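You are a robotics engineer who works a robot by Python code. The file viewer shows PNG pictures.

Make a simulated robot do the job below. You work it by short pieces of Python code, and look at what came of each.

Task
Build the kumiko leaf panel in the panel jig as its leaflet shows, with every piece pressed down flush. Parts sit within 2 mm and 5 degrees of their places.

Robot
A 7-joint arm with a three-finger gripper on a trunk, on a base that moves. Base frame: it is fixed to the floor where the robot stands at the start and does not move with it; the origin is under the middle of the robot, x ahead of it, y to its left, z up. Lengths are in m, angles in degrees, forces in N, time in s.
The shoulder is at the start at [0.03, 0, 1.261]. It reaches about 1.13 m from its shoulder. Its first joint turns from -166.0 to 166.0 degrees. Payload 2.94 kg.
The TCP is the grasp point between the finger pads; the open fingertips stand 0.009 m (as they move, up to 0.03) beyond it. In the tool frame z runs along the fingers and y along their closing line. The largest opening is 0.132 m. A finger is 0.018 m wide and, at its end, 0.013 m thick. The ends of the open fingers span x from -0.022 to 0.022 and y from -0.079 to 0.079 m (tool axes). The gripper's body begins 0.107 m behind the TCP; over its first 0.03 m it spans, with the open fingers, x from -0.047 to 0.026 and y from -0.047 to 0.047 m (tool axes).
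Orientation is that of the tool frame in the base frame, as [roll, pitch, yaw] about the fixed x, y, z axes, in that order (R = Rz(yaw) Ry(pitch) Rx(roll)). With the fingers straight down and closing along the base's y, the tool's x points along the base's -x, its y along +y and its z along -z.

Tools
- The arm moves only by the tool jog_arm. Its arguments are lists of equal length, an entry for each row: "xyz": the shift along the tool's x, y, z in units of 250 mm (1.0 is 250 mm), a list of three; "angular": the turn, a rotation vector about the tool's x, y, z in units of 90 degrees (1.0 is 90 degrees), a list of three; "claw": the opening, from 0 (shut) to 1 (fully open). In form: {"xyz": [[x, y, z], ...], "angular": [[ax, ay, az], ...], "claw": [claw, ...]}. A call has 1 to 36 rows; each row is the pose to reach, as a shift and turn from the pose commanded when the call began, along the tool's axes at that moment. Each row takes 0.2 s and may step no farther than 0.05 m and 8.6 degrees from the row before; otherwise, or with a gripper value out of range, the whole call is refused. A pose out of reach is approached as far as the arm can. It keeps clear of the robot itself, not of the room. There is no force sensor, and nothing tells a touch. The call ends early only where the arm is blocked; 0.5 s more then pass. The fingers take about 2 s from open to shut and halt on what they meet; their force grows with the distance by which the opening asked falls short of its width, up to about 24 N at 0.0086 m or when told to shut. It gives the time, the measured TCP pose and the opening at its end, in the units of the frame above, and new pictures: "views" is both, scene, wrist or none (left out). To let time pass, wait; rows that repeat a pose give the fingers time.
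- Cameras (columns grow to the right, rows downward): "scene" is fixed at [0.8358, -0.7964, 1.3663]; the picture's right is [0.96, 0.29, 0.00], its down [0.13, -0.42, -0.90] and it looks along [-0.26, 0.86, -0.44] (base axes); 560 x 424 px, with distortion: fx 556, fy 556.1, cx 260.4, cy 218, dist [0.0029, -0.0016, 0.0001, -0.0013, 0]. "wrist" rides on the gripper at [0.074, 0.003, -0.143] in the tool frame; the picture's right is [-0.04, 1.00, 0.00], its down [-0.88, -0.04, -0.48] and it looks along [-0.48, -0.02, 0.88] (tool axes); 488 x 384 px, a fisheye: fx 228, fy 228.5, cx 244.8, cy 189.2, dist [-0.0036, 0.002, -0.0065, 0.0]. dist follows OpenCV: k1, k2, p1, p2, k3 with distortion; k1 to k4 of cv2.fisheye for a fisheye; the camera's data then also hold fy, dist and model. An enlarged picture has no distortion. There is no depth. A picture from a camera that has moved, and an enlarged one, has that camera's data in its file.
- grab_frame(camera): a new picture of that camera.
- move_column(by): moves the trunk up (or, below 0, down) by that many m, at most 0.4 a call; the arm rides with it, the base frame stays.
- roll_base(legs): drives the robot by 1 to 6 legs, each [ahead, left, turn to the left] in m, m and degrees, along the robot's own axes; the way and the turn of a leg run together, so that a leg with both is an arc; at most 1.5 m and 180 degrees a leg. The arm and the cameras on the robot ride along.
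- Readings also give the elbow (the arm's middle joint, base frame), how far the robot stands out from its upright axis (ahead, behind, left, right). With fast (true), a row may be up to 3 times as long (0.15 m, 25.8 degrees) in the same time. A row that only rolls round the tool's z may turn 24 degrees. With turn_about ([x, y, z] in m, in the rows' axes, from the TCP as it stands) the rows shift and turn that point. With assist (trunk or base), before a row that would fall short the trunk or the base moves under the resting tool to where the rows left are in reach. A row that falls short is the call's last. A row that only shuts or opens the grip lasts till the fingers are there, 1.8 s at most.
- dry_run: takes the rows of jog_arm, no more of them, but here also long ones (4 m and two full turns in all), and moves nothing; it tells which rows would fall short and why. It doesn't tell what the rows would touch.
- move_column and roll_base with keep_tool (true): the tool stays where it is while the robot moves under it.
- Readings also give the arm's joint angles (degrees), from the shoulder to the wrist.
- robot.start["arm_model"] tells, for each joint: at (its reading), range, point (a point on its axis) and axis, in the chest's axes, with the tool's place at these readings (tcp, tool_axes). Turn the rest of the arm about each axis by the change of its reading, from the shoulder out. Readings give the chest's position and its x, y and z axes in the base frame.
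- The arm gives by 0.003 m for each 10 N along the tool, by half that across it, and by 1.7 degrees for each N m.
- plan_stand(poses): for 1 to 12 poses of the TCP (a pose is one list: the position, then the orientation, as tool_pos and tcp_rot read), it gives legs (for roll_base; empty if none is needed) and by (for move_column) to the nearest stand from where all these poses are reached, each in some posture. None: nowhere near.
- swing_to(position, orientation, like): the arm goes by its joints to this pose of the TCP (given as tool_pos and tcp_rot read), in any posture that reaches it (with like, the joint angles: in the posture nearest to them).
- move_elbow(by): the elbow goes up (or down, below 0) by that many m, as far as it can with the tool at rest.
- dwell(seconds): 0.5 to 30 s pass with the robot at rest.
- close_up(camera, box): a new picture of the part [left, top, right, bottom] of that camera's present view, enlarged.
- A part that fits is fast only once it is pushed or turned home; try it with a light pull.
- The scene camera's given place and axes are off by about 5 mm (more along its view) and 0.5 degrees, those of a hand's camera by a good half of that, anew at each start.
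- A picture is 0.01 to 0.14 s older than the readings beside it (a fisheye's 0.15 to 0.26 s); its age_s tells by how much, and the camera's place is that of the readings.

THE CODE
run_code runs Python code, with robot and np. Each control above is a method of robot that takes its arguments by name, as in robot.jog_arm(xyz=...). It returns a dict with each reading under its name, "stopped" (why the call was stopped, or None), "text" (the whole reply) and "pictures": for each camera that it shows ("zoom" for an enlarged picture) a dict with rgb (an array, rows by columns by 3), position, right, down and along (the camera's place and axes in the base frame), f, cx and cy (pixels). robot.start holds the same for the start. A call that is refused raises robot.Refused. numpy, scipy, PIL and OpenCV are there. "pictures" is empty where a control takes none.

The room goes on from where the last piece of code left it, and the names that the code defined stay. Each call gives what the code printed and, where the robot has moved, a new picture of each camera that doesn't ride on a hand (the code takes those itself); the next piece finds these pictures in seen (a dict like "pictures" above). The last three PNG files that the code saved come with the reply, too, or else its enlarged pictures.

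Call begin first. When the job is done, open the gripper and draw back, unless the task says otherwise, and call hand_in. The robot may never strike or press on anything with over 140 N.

Request:
begin()

```text
The code runs in /workdir/runs/start0.
time: 0.0
tool_pos: [0.4212, -0.2028, 1.1357]
tcp_rot: [179.9, -0.1, 179.9]
gripper_width: 0.1318
joint angles: [27.7, -0.6, 23.2, 113.7, 0.1, 43.6, -27.7]
elbow: [0.1386, -0.0578, 1.6757]
trunk travel left (down, up): [-0.325, 0.215]
robot x, y, heading: [-0.0012, -0.0001, -0.0]
stands out: [0.487, 0.292, 0.273, 0.292]
chest position: [0.004, -0.0007, 1.2598]
chest axes: [[1.0, 0.0, -0.0031], [0.0, 1.0, 0.0004], [0.0031, -0.0004, 1.0]]
at 0 s; pictures: scene
```

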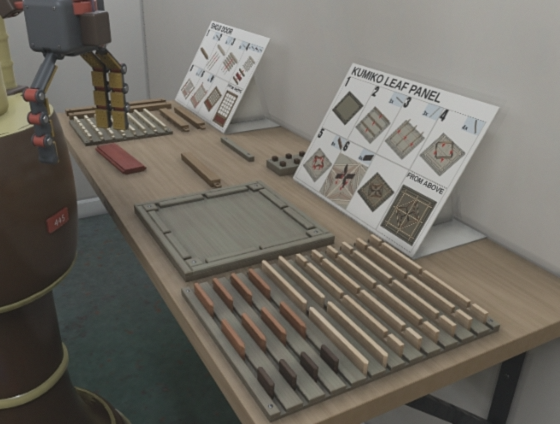

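```python
from PIL import Image
import cv2
print(robot.start.keys())
print(robot.start['arm_model'])
def save(p,name,scale=1):
    im=Image.fromarray(np.asarray(p['rgb']).astype(np.uint8))
    if scale!=1: im=im.resize((int(im.width*scale),int(im.height*scale)),Image.LANCZOS)
    im.save(name)
r=robot.close_up(camera='scene',box=[290,55,505,265])
print(r['text']); print({k:v for k,v in r['pictures']['zoom'].items() if k!='rgb'})
save(r['pictures']['zoom'],'a.png')
r=robot.grab_frame(camera='wrist')
print(r['text']); print({k:v for k,v in r['pictures']['wrist'].items() if k!='rgb'})
save(r['pictures']['wrist'],'b.png',2)
r=robot.close_up(camera='scene',box=[170,220,510,424])
save(r['pictures']['zoom'],'c.png')
```

```text
dict_keys(['stopped', 'text', 'time', 'tool_pos', 'tcp_rot', 'gripper_width', 'joint angles', 'elbow', 'trunk travel left (down, up)', 'robot x, y, heading', 'stands out', 'chest position', 'chest axes', 'pictures', 'arm_model'])
{'at': [27.68, -0.58, 23.16, 113.74, 0.07, 43.58, -27.73], 'range': [[-164.0, 164.0], [-84.0, 118.0], [-26.0, 95.0], [2.0, 147.0], [-164.0, 164.0], [-115.0, 115.0], [-172.0, 172.0]], 'point': [[0.0267, 0.0004, -0.1768], [0.0261, 0.0005, 0.0012], [0.0234, 0.0016, 0.2247], [0.1329, -0.056, 0.4156], [0.2405, -0.1124, 0.3491], [0.4128, -0.2025, 0.1467], [0.4132, -0.2025, 0.0767]], 'axis': [[0.0031, -0.0004, -1.0], [0.4645, 0.8856, 0.0011], [0.4645, 0.8856, 0.0011], [0.4645, 0.8856, 0.0011], [0.6138, -0.3211, -0.7212], [0.4653, 0.8851, 0.002], [0.0051, -0.0004, -1.0]], 'slides': [False, False, False, False, False, False, False], 'tcp': [0.4142, -0.2026, -0.1213], 'tool_axes': [[-1.0, -0.0001, -0.0051], [-0.0001, 1.0, -0.0004], [0.0051, -0.0004, -1.0]]}
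2.00 times; it has an f, cx and cy of its own
{'position': array([ 0.8358, -0.7964,  1.3663]), 'right': array([0.9574, 0.2889, 0.    ]), 'down': array([ 0.1269, -0.4206, -0.8983]), 'along': array([-0.2595,  0.86  , -0.4394]), 'f': 1111.7, 'cx': 5.4, 'cy': 326.0, 'age_s': 0.05}
taken
{'position': array([ 0.3466, -0.2006,  1.2785]), 'right': array([ 0.042 ,  0.9992, -0.    ]), 'down': array([ 0.8793, -0.0369,  0.4749]), 'along': array([ 0.4744, -0.0199, -0.8801]), 'f': 228.0, 'cx': 244.8, 'cy': 189.2, 'fy': 228.5, 'dist': array([-0.0036,  0.002 , -0.0065,  0.    ]), 'model': 'fisheye', 'age_s': 0.197}
at 0 s; pictures: a.png, b.png, c.png
```

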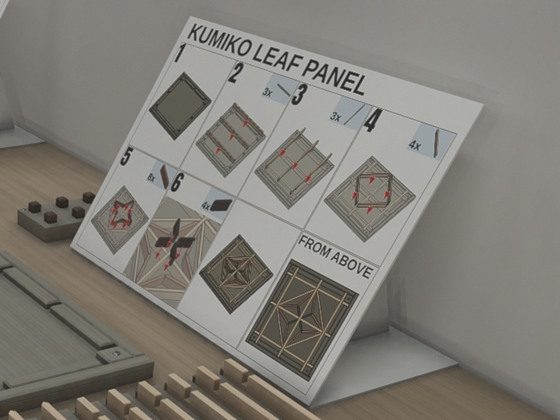

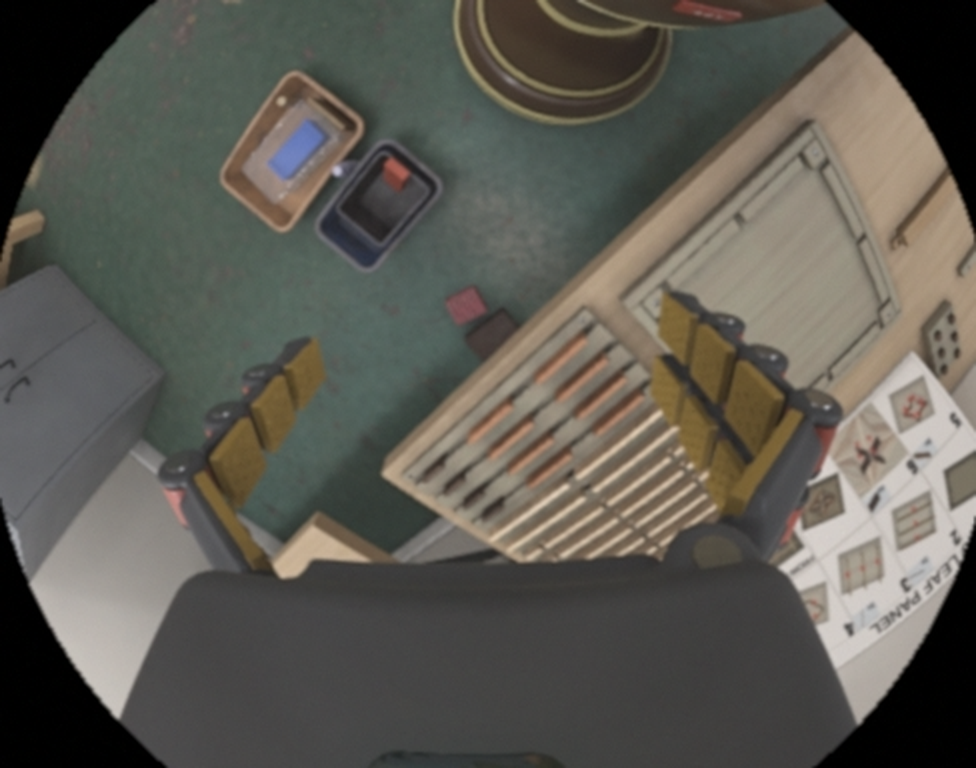

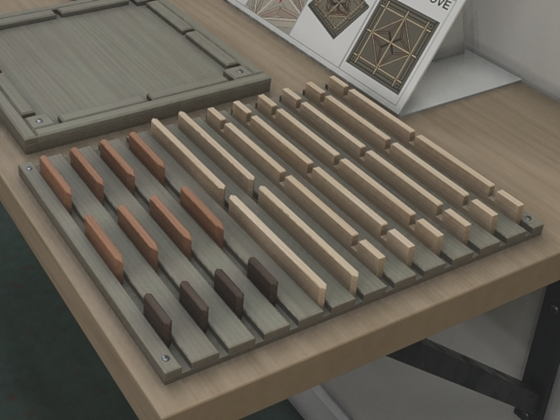

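```python
def zoom(cam,box,name,scale=2):
    r=robot.close_up(camera=cam,box=box)
    p=r['pictures']['zoom']; save(p,name,scale); print(r['text'])
    return p
zoom('scene',[375,175,450,250],'a.png')
zoom('scene',[325,70,425,160],'b.png')
zoom('scene',[385,90,485,185],'c.png')
```

```text
5.59 times; it has an f, cx and cy of its own
4.66 times; it has an f, cx and cy of its own
4.42 times; it has an f, cx and cy of its own
at 0 s; pictures: a.png, b.png, c.png
```

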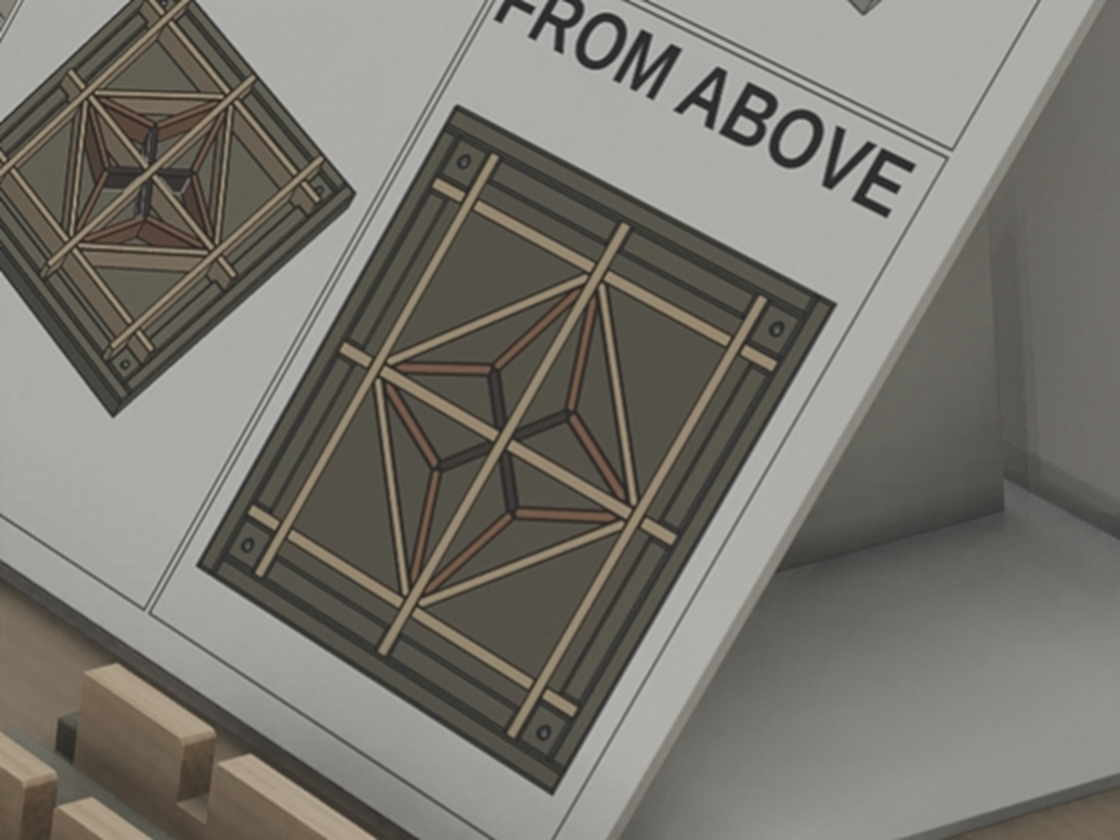

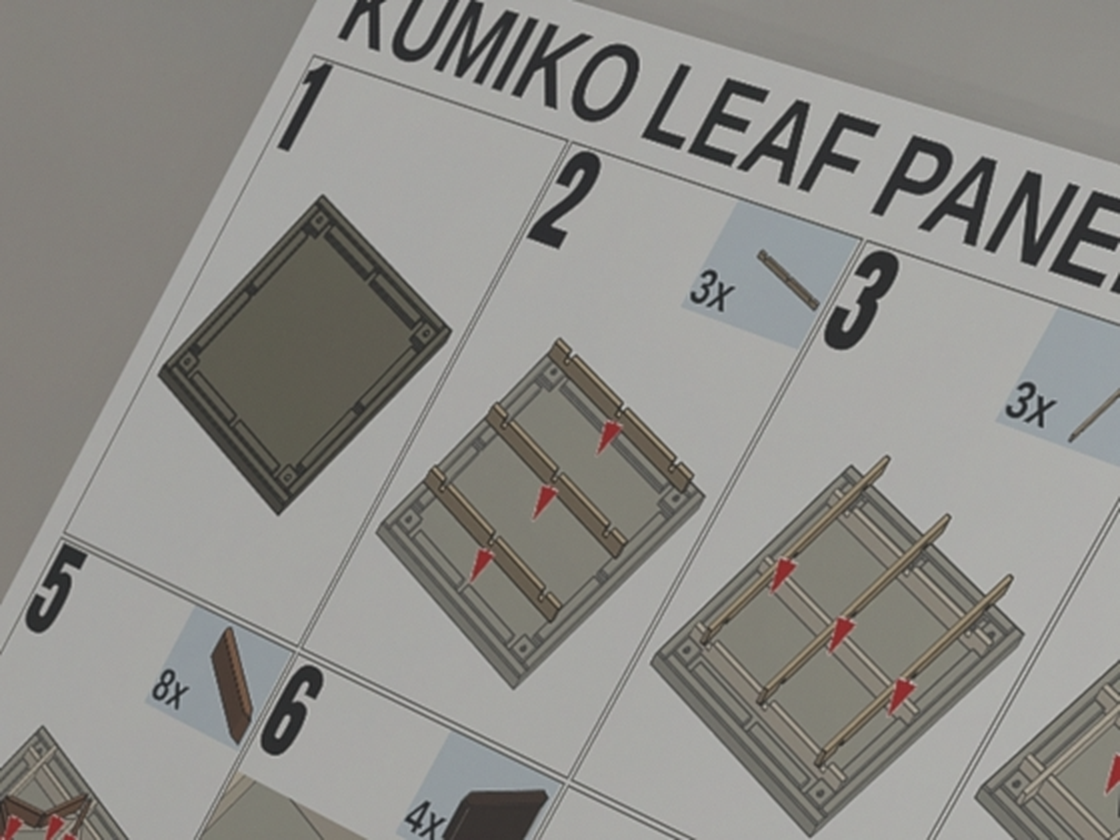

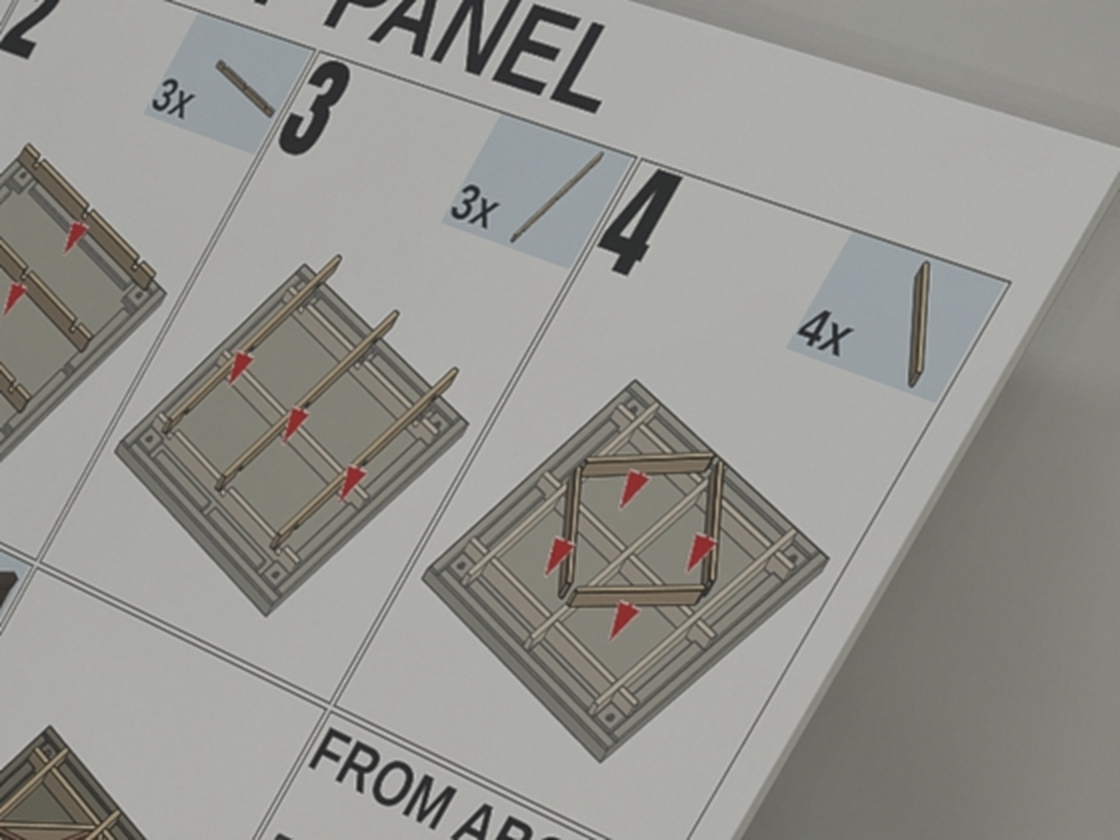

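```python
zoom('scene',[295,125,385,210],'a.png')
zoom('scene',[340,160,410,225],'b.png')
zoom('scene',[125,150,345,300],'c.png')
```

```text
4.94 times; it has an f, cx and cy of its own
6.46 times; it has an f, cx and cy of its own
2.55 times; it has an f, cx and cy of its own
at 0 s; pictures: a.png, b.png, c.png
```

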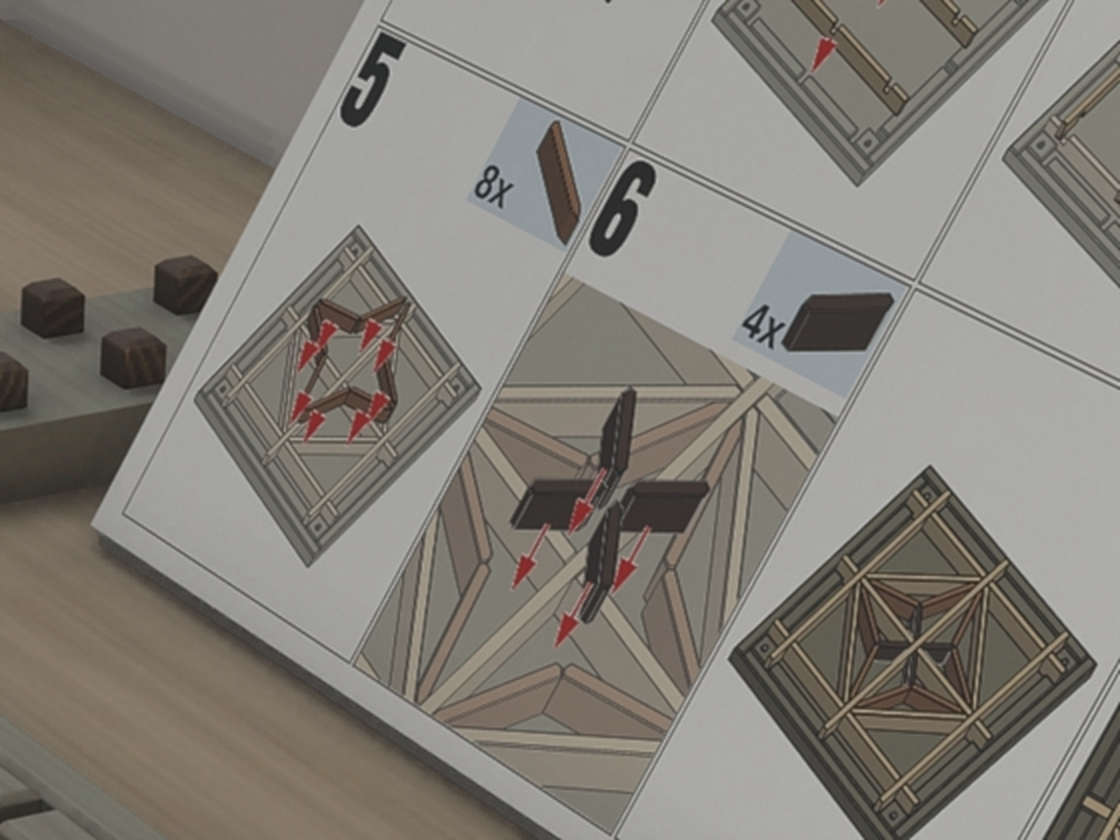

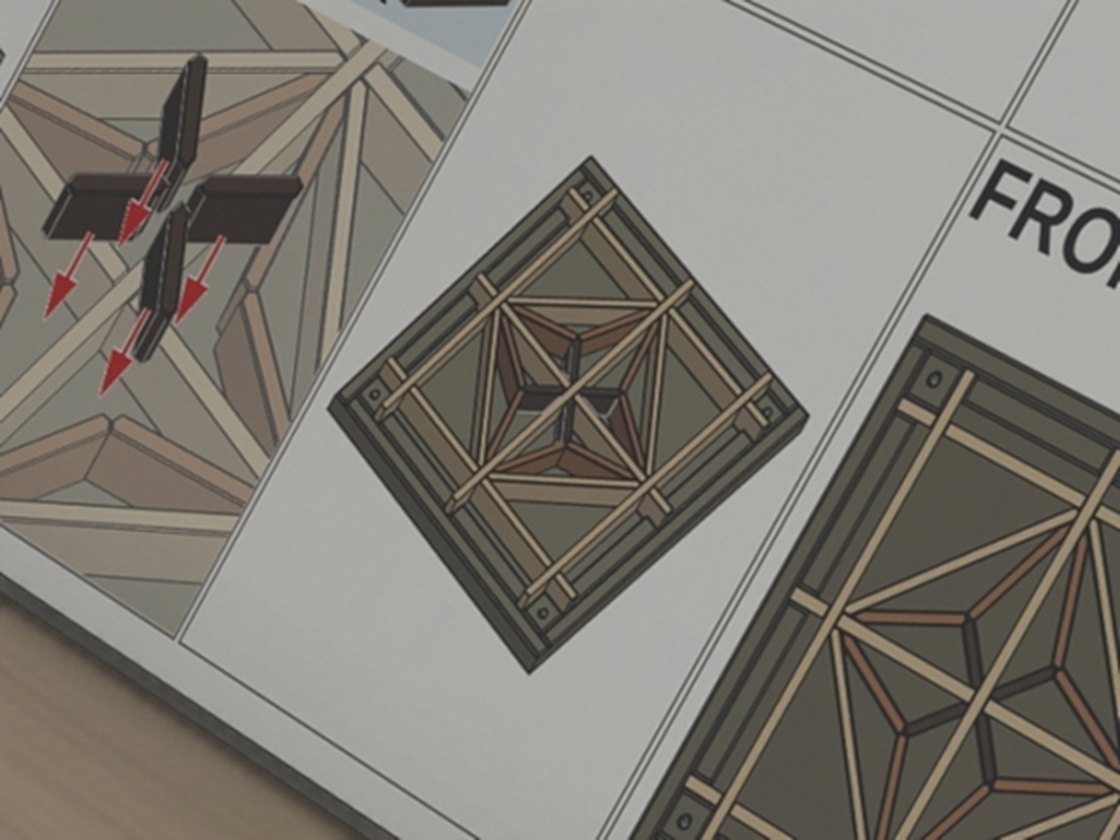

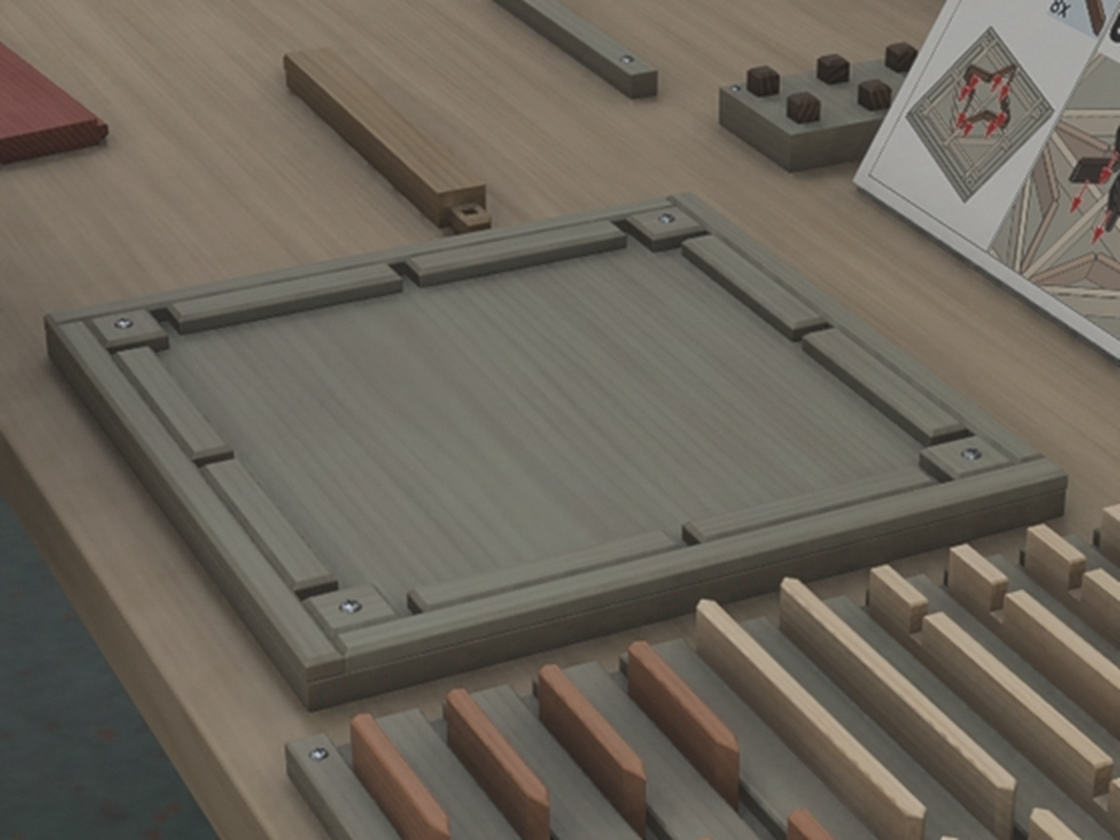

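```python
zoom('scene',[280,225,400,315],'a.png')
zoom('scene',[375,270,505,370],'b.png')
zoom('scene',[180,265,380,424],'c.png')
```

```text
4.66 times; it has an f, cx and cy of its own
4.20 times; it has an f, cx and cy of its own
2.64 times; it has an f, cx and cy of its own
at 0 s; pictures: a.png, b.png, c.png
```

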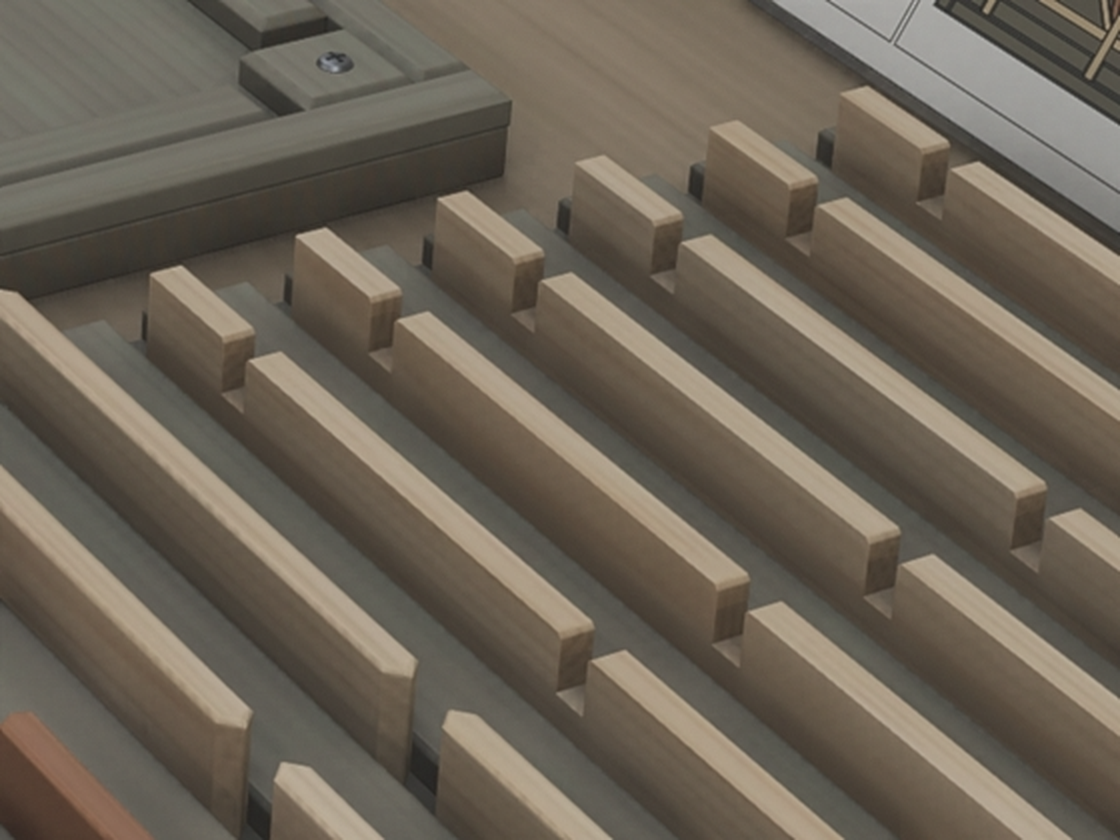

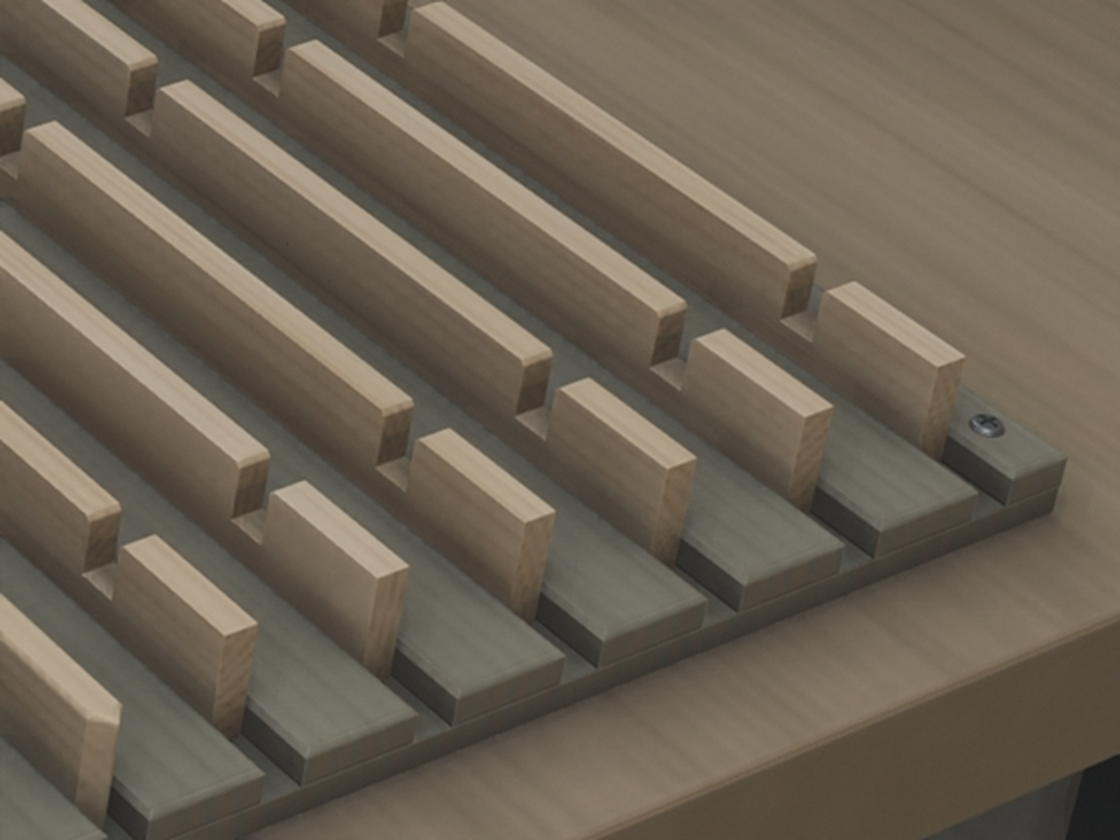

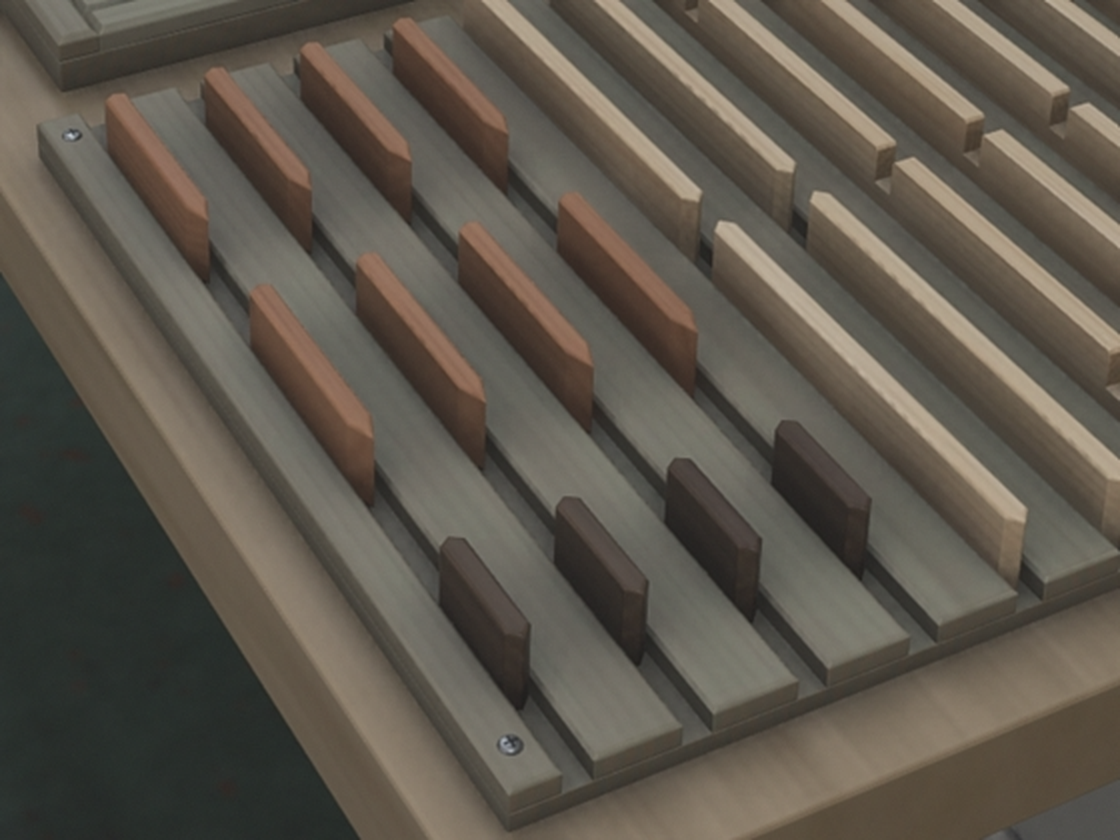

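```python
import time
from scipy.spatial.transform import Rotation as Rot
from scipy.optimize import least_squares
np.set_printoptions(precision=4,suppress=True,linewidth=160)
def ray(p,u,v):
    x=(u-p['cx'])/p['f']; y=(v-p['cy'])/p.get('fy',p['f'])
    if p.get('model')=='fisheye':
        td=np.hypot(x,y); k=p['dist']; t=td
        for _ in range(20):
            t=td/(1+k[0]*t**2+k[1]*t**4+k[2]*t**6+k[3]*t**8)
        s=np.sin(t)/max(td,1e-12); d=np.array([x*s,y*s,np.cos(t)])
    elif 'dist' in p:
        q=cv2.undistortPoints(np.array([[[x,y]]],float),np.eye(3),np.array(p['dist'],float))[0,0]; d=np.array([q[0],q[1],1])
    else: d=np.array([x,y,1.])
    d=d[0]*np.array(p['right'])+d[1]*np.array(p['down'])+d[2]*np.array(p['along'])
    return np.array(p['position'],float), d/np.linalg.norm(d)
def proj(p,P):
    P=np.atleast_2d(P)-np.array(p['position'])
    X=P@np.array(p['right']);Y=P@np.array(p['down']);Z=P@np.array(p['along'])
    if p.get('model')=='fisheye':
        r=np.hypot(X,Y); t=np.arctan2(r,Z); k=p['dist']
        td=t*(1+k[0]*t**2+k[1]*t**4+k[2]*t**6+k[3]*t**8); x=X/np.maximum(r,1e-12)*td; y=Y/np.maximum(r,1e-12)*td
    else:
        x=X/Z;y=Y/Z
        if 'dist' in p:
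            k1,k2,p1,p2,k3=p['dist']; r2=x*x+y*y; s=1+k1*r2+k2*r2**2+k3*r2**3
            x,y=x*s+2*p1*x*y+p2*(r2+2*x*x), y*s+p1*(r2+2*y*y)+2*p2*x*y
    return np.stack([x*p['f']+p['cx'],y*p.get('fy',p['f'])+p['cy']],-1)
def onz(p,u,v,z):
    o,d=ray(p,u,v); return o+d*(z-o[2])/d[2]
def tri(obs):
    A=np.zeros((3,3));b=np.zeros(3);rs=[]
    for p,u,v in obs:
        o,d=ray(p,u,v);M=np.eye(3)-np.outer(d,d);A+=M;b+=M@o;rs.append((o,M))
    X=np.linalg.solve(A,b)
    return X,[round(float(np.linalg.norm(M@(X-o))),4) for o,M in rs]
S0=robot.start['pictures']['scene']; print({k:v for k,v in S0.items() if k!='rgb'})
W0=robot.grab_frame(camera='wrist')['pictures']['wrist']
print(tri([(S0,134,206),(W0,812/2,122/2)]))
print(tri([(S0,186,276),(W0,622/2,298/2)]))
print(tri([(S0,257,181),(W0,900/2,312/2)]))
print(tri([(S0,182,289),(W0,588/2,308/2)]))
print(tri([(S0,270,418),(W0,405/2,472/2)]))
```

```text
{'position': array([ 0.8358, -0.7964,  1.3663]), 'right': array([0.9574, 0.2889, 0.    ]), 'down': array([ 0.1269, -0.4206, -0.8983]), 'along': array([-0.2595,  0.86  , -0.4394]), 'f': 556.0, 'cx': 260.4, 'cy': 218.0, 'fy': 556.1, 'dist': array([ 0.0029, -0.0016,  0.0001, -0.0013,  0.    ]), 'model': 'radial', 'age_s': 0.05}
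(array([0.2911, 0.1134, 0.8896]), [0.0015, 0.0015])
(array([ 0.4865, -0.0767,  0.8705]), [0.0029, 0.0029])
(array([0.4888, 0.3185, 0.8846]), [0.0043, 0.0043])
(array([ 0.4957, -0.1109,  0.869 ]), [0.0015, 0.0015])
(array([ 0.7024, -0.3184,  0.8541]), [0.0016, 0.0016])
at 0 s; pictures: none, as the robot has not moved
```

```python
def Rdown(psi):
    return Rot.from_euler('z',psi,degrees=True).as_matrix()@np.diag([-1.,1,-1])
def Rof(r): return Rot.from_euler('xyz',r['tcp_rot'],degrees=True).as_matrix()
class St: pass
st=St(); st.last=robot.start; st.p=np.array(robot.start['tool_pos'],float); st.R=Rof(robot.start); st.claw=1.0
LOG=[]
def sync():
    st.p=np.array(st.last['tool_pos'],float); st.R=Rof(st.last)
def rows_for(wps,step=0.04,astep=7.5):
    # wps: list of (p,R,claw[,nmin])
    rows=[];p0,R0,c0=st.p,st.R,st.claw
    for w in wps:
        p1=p0 if w[0] is None else np.array(w[0],float); R1=R0 if w[1] is None else w[1]; c1=c0 if w[2] is None else w[2]
        rv=Rot.from_matrix(R0.T@R1).as_rotvec()
        n=max(1,int(np.ceil(np.linalg.norm(p1-p0)/step)),int(np.ceil(np.degrees(np.linalg.norm(rv))/astep)),w[3] if len(w)>3 else 1)
        for i in range(1,n+1):
            t=i/n; rows.append((p0+(p1-p0)*t,R0@Rot.from_rotvec(rv*t).as_matrix(),c1))
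        p0,R0,c0=p1,R1,c1
    return rows
def enc(rows):
    return dict(xyz=[(st.R.T@(p-st.p)/0.25).tolist() for p,R,c in rows],
                angular=[(Rot.from_matrix(st.R.T@R).as_rotvec()/(np.pi/2)).tolist() for p,R,c in rows],
                claw=[float(c) for p,R,c in rows])
def run(rows,**kw):
    i=0
    while i<len(rows):
        n=0
        while i+n<len(rows) and n<36 and Rot.from_matrix(st.R.T@rows[i+n][1]).magnitude()<np.radians(170): n+=1
        ch=rows[i:i+n]; i+=n
        r=robot.jog_arm(**enc(ch),**kw); st.last=r
        st.p,st.R,st.claw=ch[-1]
        LOG.append((st.p.copy(),st.R.copy(),st.claw,np.array(r['tool_pos']),Rof(r),r['gripper_width']))
        if r['stopped']:
            print('STOPPED:',r['stopped']); print(r['text']); sync(); raise RuntimeError('stopped')
    return r
def go(p=None,R=None,claw=None,n=1,**kw):
    return run(rows_for([(p,R,claw,n)],**kw))
def err():
    r=st.last
    return (np.array(r['tool_pos'])-st.p)*1000, np.degrees(Rot.from_matrix(Rof(r)@st.R.T).as_rotvec())
def show():
    r=st.last; e=err()
    print('t',r['time'],'pos',r['tool_pos'],'rot',r['tcp_rot'],'w',r['gripper_width'],'err mm',np.round(e[0],2),'deg',np.round(e[1],2),'J',r['joint angles'])
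def wrist():
    return robot.grab_frame(camera='wrist')['pictures']['wrist']
r=go([0.45,0.08,1.12],Rdown(45)); show(); print(r['text'])
r=robot.dwell(seconds=0.5); st.last=r; show()
W1=wrist(); save(W1,'a.png',2)
```

```text
t 2.1 pos [0.4514, 0.0801, 1.1195] rot [-179.7, -0.3, -134.9] w 0.1318 err mm [ 1.4  0.1 -0.5] deg [-0.42 -0.    0.1 ] J [-10.9, -1.6, 25.1, 115.3, -0.5, 41.0, -33.7]
time: 2.1
tool_pos: [0.4514, 0.0801, 1.1195]
tcp_rot: [-179.7, -0.3, -134.9]
gripper_width: 0.1318
joint angles: [-10.9, -1.6, 25.1, 115.3, -0.5, 41.0, -33.7]
elbow: [0.1475, 0.0219, 1.6742]
joints allow a turn about the tool's z of: [200.0, -130.0]
trunk travel left (down, up): [-0.325, 0.215]
robot x, y, heading: [-0.0012, -0.0001, -0.0]
stands out: [0.518, 0.291, 0.277, 0.27]
chest position: [0.0049, 0.0021, 1.2605]
chest axes: [[1.0, -0.0001, -0.0037], [0.0001, 1.0, -0.002], [0.0037, 0.002, 1.0]]
t 2.7 pos [0.454, 0.0811, 1.1189] rot [-179.7, -0.1, -135.1] w 0.1318 err mm [ 4.   1.1 -1.1] deg [-0.28 -0.14 -0.1 ] J [-10.9, -1.5, 25.1, 115.3, -0.2, 40.9, -33.9]
at 3 s; pictures: scene, a.png
```

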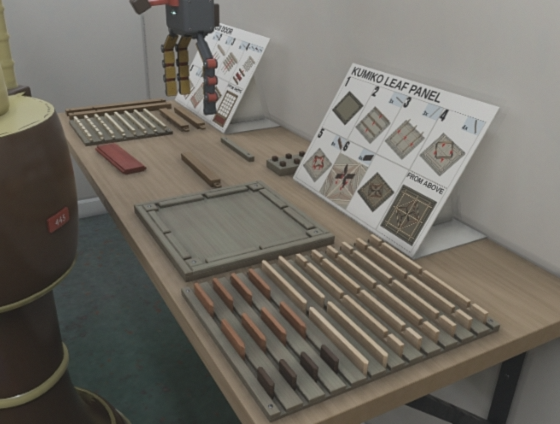

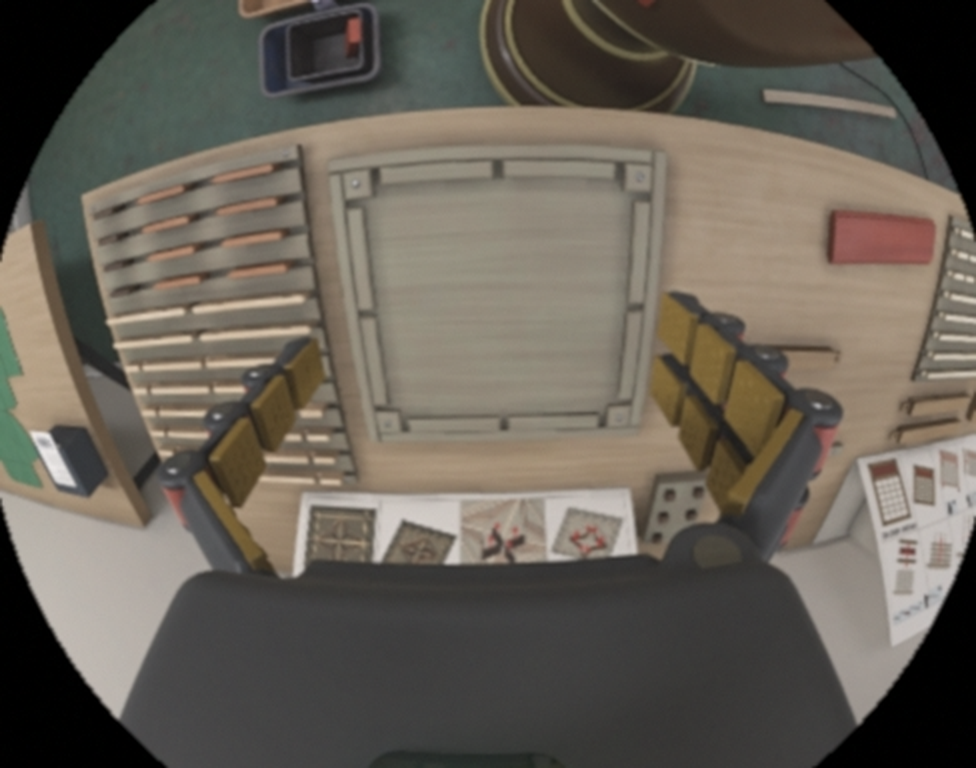

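```python
for i in range(4):
    st.last=robot.dwell(seconds=0.5); show(); print(st.last['chest position'],st.last['chest axes'][0])
for i in range(4):
    go(st.p); show(); print(st.last['chest position'],st.last['chest axes'][0])
print(type(st.last['tool_pos']), repr(st.last['tool_pos']), repr(st.last['tcp_rot']))
W1=wrist(); print({k:v.tolist() if hasattr(v,'tolist') else v for k,v in W1.items() if k!='rgb'})
z=zoom('wrist',[150,60,350,230],'a.png')
print({k:v.tolist() if hasattr(v,'tolist') else v for k,v in z.items() if k!='rgb'}, z['rgb'].shape)
```

```text
t 3.2 pos [0.4537, 0.0807, 1.119] rot [-179.7, -0.1, -135.1] w 0.1318 err mm [ 3.7  0.7 -1. ] deg [-0.28 -0.14 -0.1 ] J [-10.8, -1.6, 25.1, 115.3, -0.2, 40.9, -34.0]
[0.0038, 0.0019, 1.2601] [1.0, 0.0, -0.0033]
t 3.7 pos [0.4536, 0.0806, 1.1191] rot [-179.7, -0.1, -135.1] w 0.1318 err mm [ 3.6  0.6 -0.9] deg [-0.28 -0.14 -0.1 ] J [-10.8, -1.6, 25.1, 115.3, -0.2, 40.9, -34.0]
[0.0038, 0.0019, 1.2601] [1.0, 0.0, -0.0033]
t 4.2 pos [0.4537, 0.0807, 1.1191] rot [-179.7, -0.1, -135.1] w 0.1318 err mm [ 3.7  0.7 -0.9] deg [-0.28 -0.14 -0.1 ] J [-10.8, -1.6, 25.1, 115.3, -0.2, 40.9, -34.0]
[0.0038, 0.0019, 1.2601] [1.0, 0.0, -0.0033]
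t 4.7 pos [0.4537, 0.0807, 1.119] rot [-179.7, -0.1, -135.1] w 0.1318 err mm [ 3.7  0.7 -1. ] deg [-0.28 -0.14 -0.1 ] J [-10.8, -1.6, 25.1, 115.3, -0.2, 40.9, -34.0]
[0.0038, 0.0019, 1.2601] [1.0, 0.0, -0.0033]
t 5.8 pos [0.4509, 0.0793, 1.1205] rot [-179.8, 0.0, -135.1] w 0.1318 err mm [ 0.9 -0.7  0.5] deg [-0.14 -0.14 -0.1 ] J [-10.6, -1.9, 25.1, 115.5, -0.1, 41.1, -34.2]
[0.0036, 0.0018, 1.2601] [1.0, 0.0, -0.0031]
t 6.1 pos [0.4506, 0.0795, 1.1212] rot [-179.7, -0.1, -135.1] w 0.1318 err mm [ 0.6 -0.5  1.2] deg [-0.28 -0.14 -0.1 ] J [-10.7, -1.8, 25.0, 115.4, -0.2, 41.1, -34.1]
[0.0039, 0.002, 1.2601] [1.0, 0.0, -0.0033]
t 6.4 pos [0.4505, 0.0793, 1.1212] rot [-179.7, -0.1, -135.1] w 0.1318 err mm [ 0.5 -0.7  1.2] deg [-0.28 -0.14 -0.1 ] J [-10.7, -1.8, 25.0, 115.4, -0.2, 41.1, -34.1]
[0.0038, 0.0019, 1.2601] [1.0, 0.0, -0.0032]
t 6.7 pos [0.4505, 0.0794, 1.1212] rot [-179.7, -0.1, -135.1] w 0.1318 err mm [ 0.5 -0.6  1.2] deg [-0.28 -0.14 -0.1 ] J [-10.7, -1.8, 25.0, 115.4, -0.2, 41.1, -34.1]
[0.0038, 0.0019, 1.2601] [1.0, 0.0, -0.0033]
<class 'list'> [0.4505, 0.0794, 1.1212] [-179.7, -0.1, -135.1]
{'position': [0.3962, 0.0288, 1.2659], 'right': [-0.6752, 0.7376, -0.002], 'down': [0.6486, 0.5949, 0.4748], 'along': [0.3514, 0.3193, -0.8801], 'f': 228.0, 'cx': 244.8, 'cy': 189.2, 'fy': 228.5, 'dist': [-0.0036, 0.002, -0.0065, 0.0], 'model': 'fisheye', 'age_s': 0.189}
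2.00 times; it has an f, cx and cy of its own
{'position': [0.3962, 0.0288, 1.2659], 'right': [-0.6752, 0.7376, -0.002], 'down': [0.6486, 0.5949, 0.4748], 'along': [0.3514, 0.3193, -0.8801], 'f': 455.9, 'cx': 229.0, 'cy': 358.0, 'age_s': 0.189} (488, 488, 3)
at 7 s; pictures: scene, a.png
```

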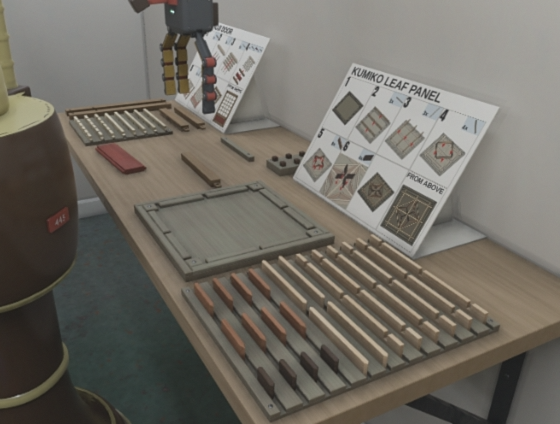

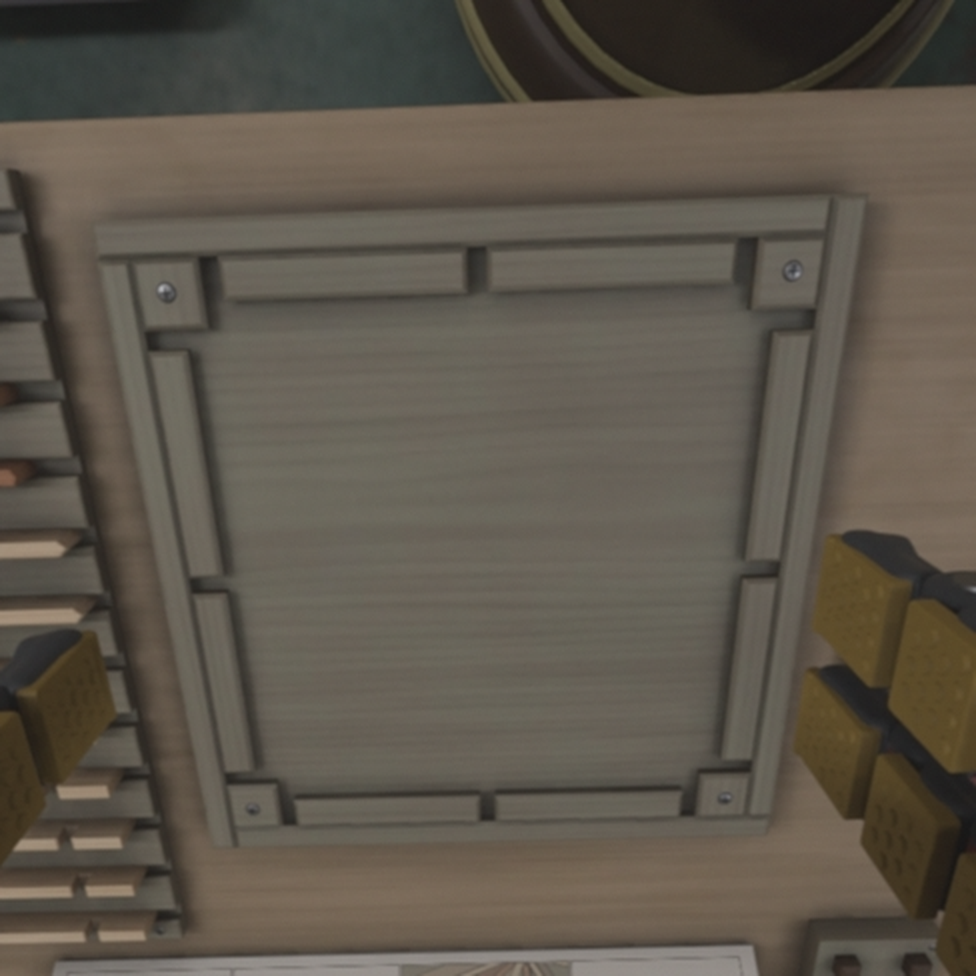

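```python
def mv(p=None,R=None,claw=None,n=1,hold=3,**kw):
    rows=rows_for([(p,R,claw,n)],**kw); rows+= [rows[-1]]*hold
    return run(rows)
for uv in [(166,292),(793,270),(725,797),(252,808)]:
    print(onz(z,uv[0]/2,uv[1]/2,0.875))
SC=np.array([onz(z,uv[0]/2,uv[1]/2,0.875) for uv in [(166,292),(793,270),(725,797),(252,808)]])
print(np.linalg.norm(SC-np.roll(SC,1,0),axis=1), SC.mean(0))
def zoomat(P,half=40,cam='wrist',ref=None):
    ref=ref if ref is not None else robot.grab_frame(camera=cam)['pictures'][cam]
    u,v=proj(ref,P)[0]; H,W=ref['rgb'].shape[:2]
    if not (0<=u<W and 0<=v<H): return None
    b=[int(round(max(0,u-half))),int(round(max(0,v-half*0.78))),int(round(min(W,u+half))),int(round(min(H,v+half*0.78)))]
    return robot.close_up(camera=cam,box=b)['pictures']['zoom']
def crop(p,P,h=40,s=3):
    u,v=proj(p,P)[0]
    M=np.array([[s,0,s*(h-u)],[0,s,s*(h-v)]],float)
    return cv2.warpAffine(p['rgb'],M,(2*h*s,2*h*s),flags=cv2.INTER_CUBIC)
mv([0.47,0.10,1.02],Rdown(45),claw=1.0); show()
ref=wrist(); zs=[zoomat(P,ref=ref) for P in SC]
print([(q['f'],q['rgb'].shape) for q in zs])
Image.fromarray(np.hstack([crop(q,P) for q,P in zip(zs,SC)])).save('a.png'); save(ref,'b.png',2); save(zs[0],'c.png',2)
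```

```text
[ 0.4907 -0.04    0.875 ]
[0.3211 0.1339 0.875 ]
[0.4947 0.303  0.875 ]
[0.6638 0.1288 0.875 ]
[0.2417 0.2429 0.2423 0.2428] [0.4926 0.1314 0.875 ]
t 8.2 pos [0.4687, 0.0981, 1.0206] rot [-179.7, -0.1, -135.1] w 0.1318 err mm [-1.3 -1.9  0.6] deg [-0.28 -0.14 -0.1 ] J [-12.5, 8.0, 31.2, 111.4, -0.3, 29.2, -32.1]
[(916.1, (488, 488, 3)), (872.7, (488, 488, 3)), (1143.9, (488, 488, 3)), (1197.3, (488, 488, 3))]
at 8 s; pictures: scene, a.png, b.png, c.png
```

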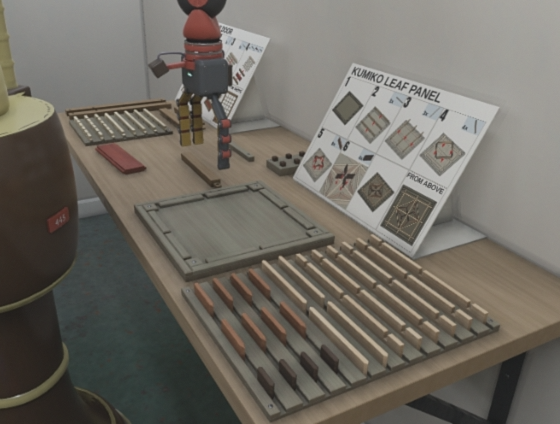

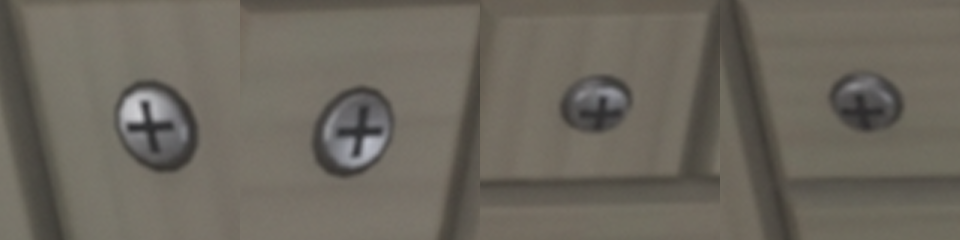

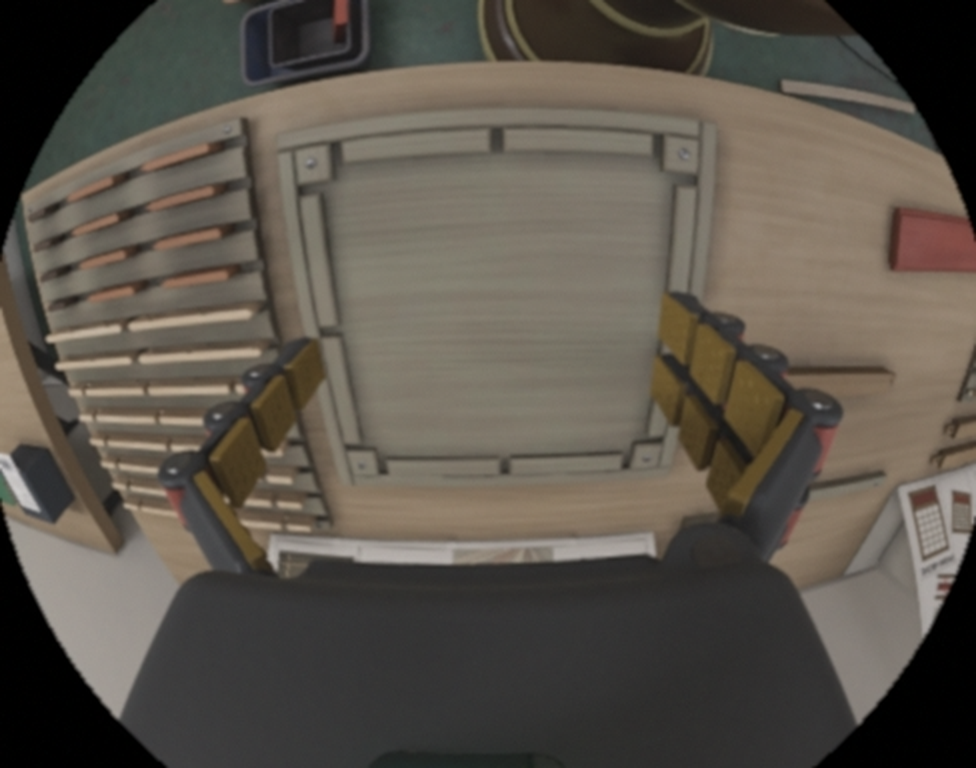

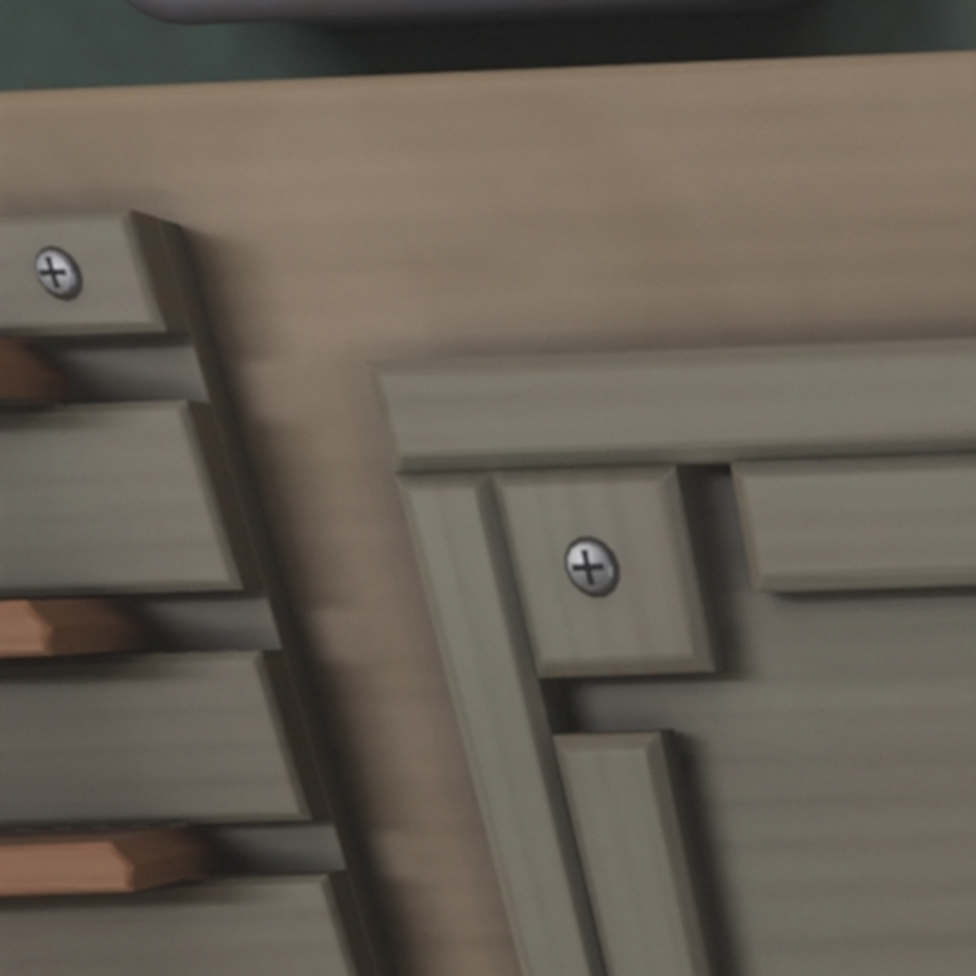

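```python
def brief():
    e=err(); return (st.last['time'],np.round(e[0],1).tolist(),np.round(e[1],2).tolist())
for i in range(5):
    go(st.p); print(brief())
CAL=[]
def grab_cal():
    ref=wrist(); out=[]
    for k,P in enumerate(SC):
        q=zoomat(P,half=28,ref=ref)
        if q is not None: out.append((k,q))
    CAL.append(dict(r=st.last,ref=ref,z=out,cmd=(st.p.copy(),st.R.copy())))
grab_cal()
for psi,p in [(0,[0.49,0.13,1.0]),(-45,[0.51,0.11,1.04]),(-90,[0.49,0.11,1.0]),(-135,[0.46,0.10,1.02])]:
    mv(p,Rdown(psi),hold=1); print(psi,brief())
    for i in range(5):
        go(st.p); print('   ',brief())
    grab_cal()
print(st.last['text'])
```

```text
(8.4, [-1.2, -1.8, 0.6], [-0.28, -0.14, -0.1])
(8.7, [-1.4, -1.9, 0.7], [-0.28, -0.14, -0.1])
(9.0, [-1.3, -1.8, 0.6], [-0.28, -0.14, -0.1])
(9.3, [-1.4, -1.9, 0.7], [-0.28, -0.14, -0.1])
(9.6, [-1.4, -1.8, 0.6], [-0.28, -0.14, -0.1])
0 (11.4, [-1.0, -0.9, 0.0], [-0.4, 0.1, 0.1])
    (11.7, [-1.7, -0.5, 0.3], [-0.4, 0.1, 0.2])
    (12.0, [-1.2, -0.4, 0.1], [-0.4, 0.1, 0.2])
    (12.3, [-1.4, -0.4, 0.2], [-0.3, -0.0, 0.4])
    (12.6, [-1.4, -0.4, 0.2], [-0.3, -0.0, 0.4])
    (12.9, [-1.4, -0.4, 0.2], [-0.3, -0.0, 0.4])
-45 (15.0, [-2.0, 0.5, 0.9], [-0.0, 0.14, 0.0])
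    (15.3, [-2.2, 0.4, 1.0], [0.07, 0.07, 0.0])
    (15.6, [-2.1, 0.4, 0.9], [-0.07, 0.07, 0.1])
    (15.9, [-2.2, 0.4, 0.9], [-0.07, 0.07, 0.1])
    (16.2, [-2.1, 0.4, 0.9], [-0.07, 0.07, 0.1])
    (16.5, [-2.1, 0.4, 0.9], [-0.07, 0.07, 0.1])
-90 (18.2, [-2.3, -0.2, 1.0], [-0.1, -0.2, -0.1])
    (18.5, [-2.1, -0.2, 1.1], [-0.1, -0.2, 0.0])
    (18.8, [-2.1, -0.2, 1.1], [-0.1, -0.2, 0.0])
    (19.1, [-2.1, -0.2, 1.2], [-0.1, -0.2, 0.0])
    (19.4, [-2.1, -0.2, 1.2], [-0.1, -0.2, 0.0])
    (19.7, [-2.1, -0.2, 1.2], [-0.1, -0.2, 0.0])
-135 (21.5, [-2.5, -0.1, 1.0], [-0.21, 0.07, 0.0])
    (21.8, [-2.1, 0.1, 0.6], [-0.28, 0.14, 0.1])
    (22.1, [-2.4, 0.0, 0.7], [-0.42, 0.14, 0.2])
    (22.4, [-2.3, 0.0, 0.7], [-0.42, 0.14, 0.2])
    (22.7, [-2.3, 0.0, 0.6], [-0.42, 0.14, 0.2])
    (23.0, [-2.3, 0.0, 0.7], [-0.42, 0.14, 0.2])
time: 23.0
tool_pos: [0.4577, 0.1, 1.0207]
tcp_rot: [179.8, 0.4, 45.2]
gripper_width: 0.1318
joint angles: [-13.3, 6.4, 32.6, 111.9, -0.6, 29.1, 148.6]
elbow: [0.219, 0.046, 1.629]
joints allow a turn about the tool's z of: [20.0, -320.0]
trunk travel left (down, up): [-0.325, 0.215]
robot x, y, heading: [-0.0012, -0.0001, -0.0]
stands out: [0.536, 0.291, 0.277, 0.27]
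chest position: [0.0042, 0.0036, 1.2594]
chest axes: [[1.0, 0.0, -0.0038], [0.0, 1.0, -0.0016], [0.0038, 0.0016, 1.0]]
at 23 s; pictures: scene, 087_zoom.png, 088_zoom.png, 089_zoom.png
```

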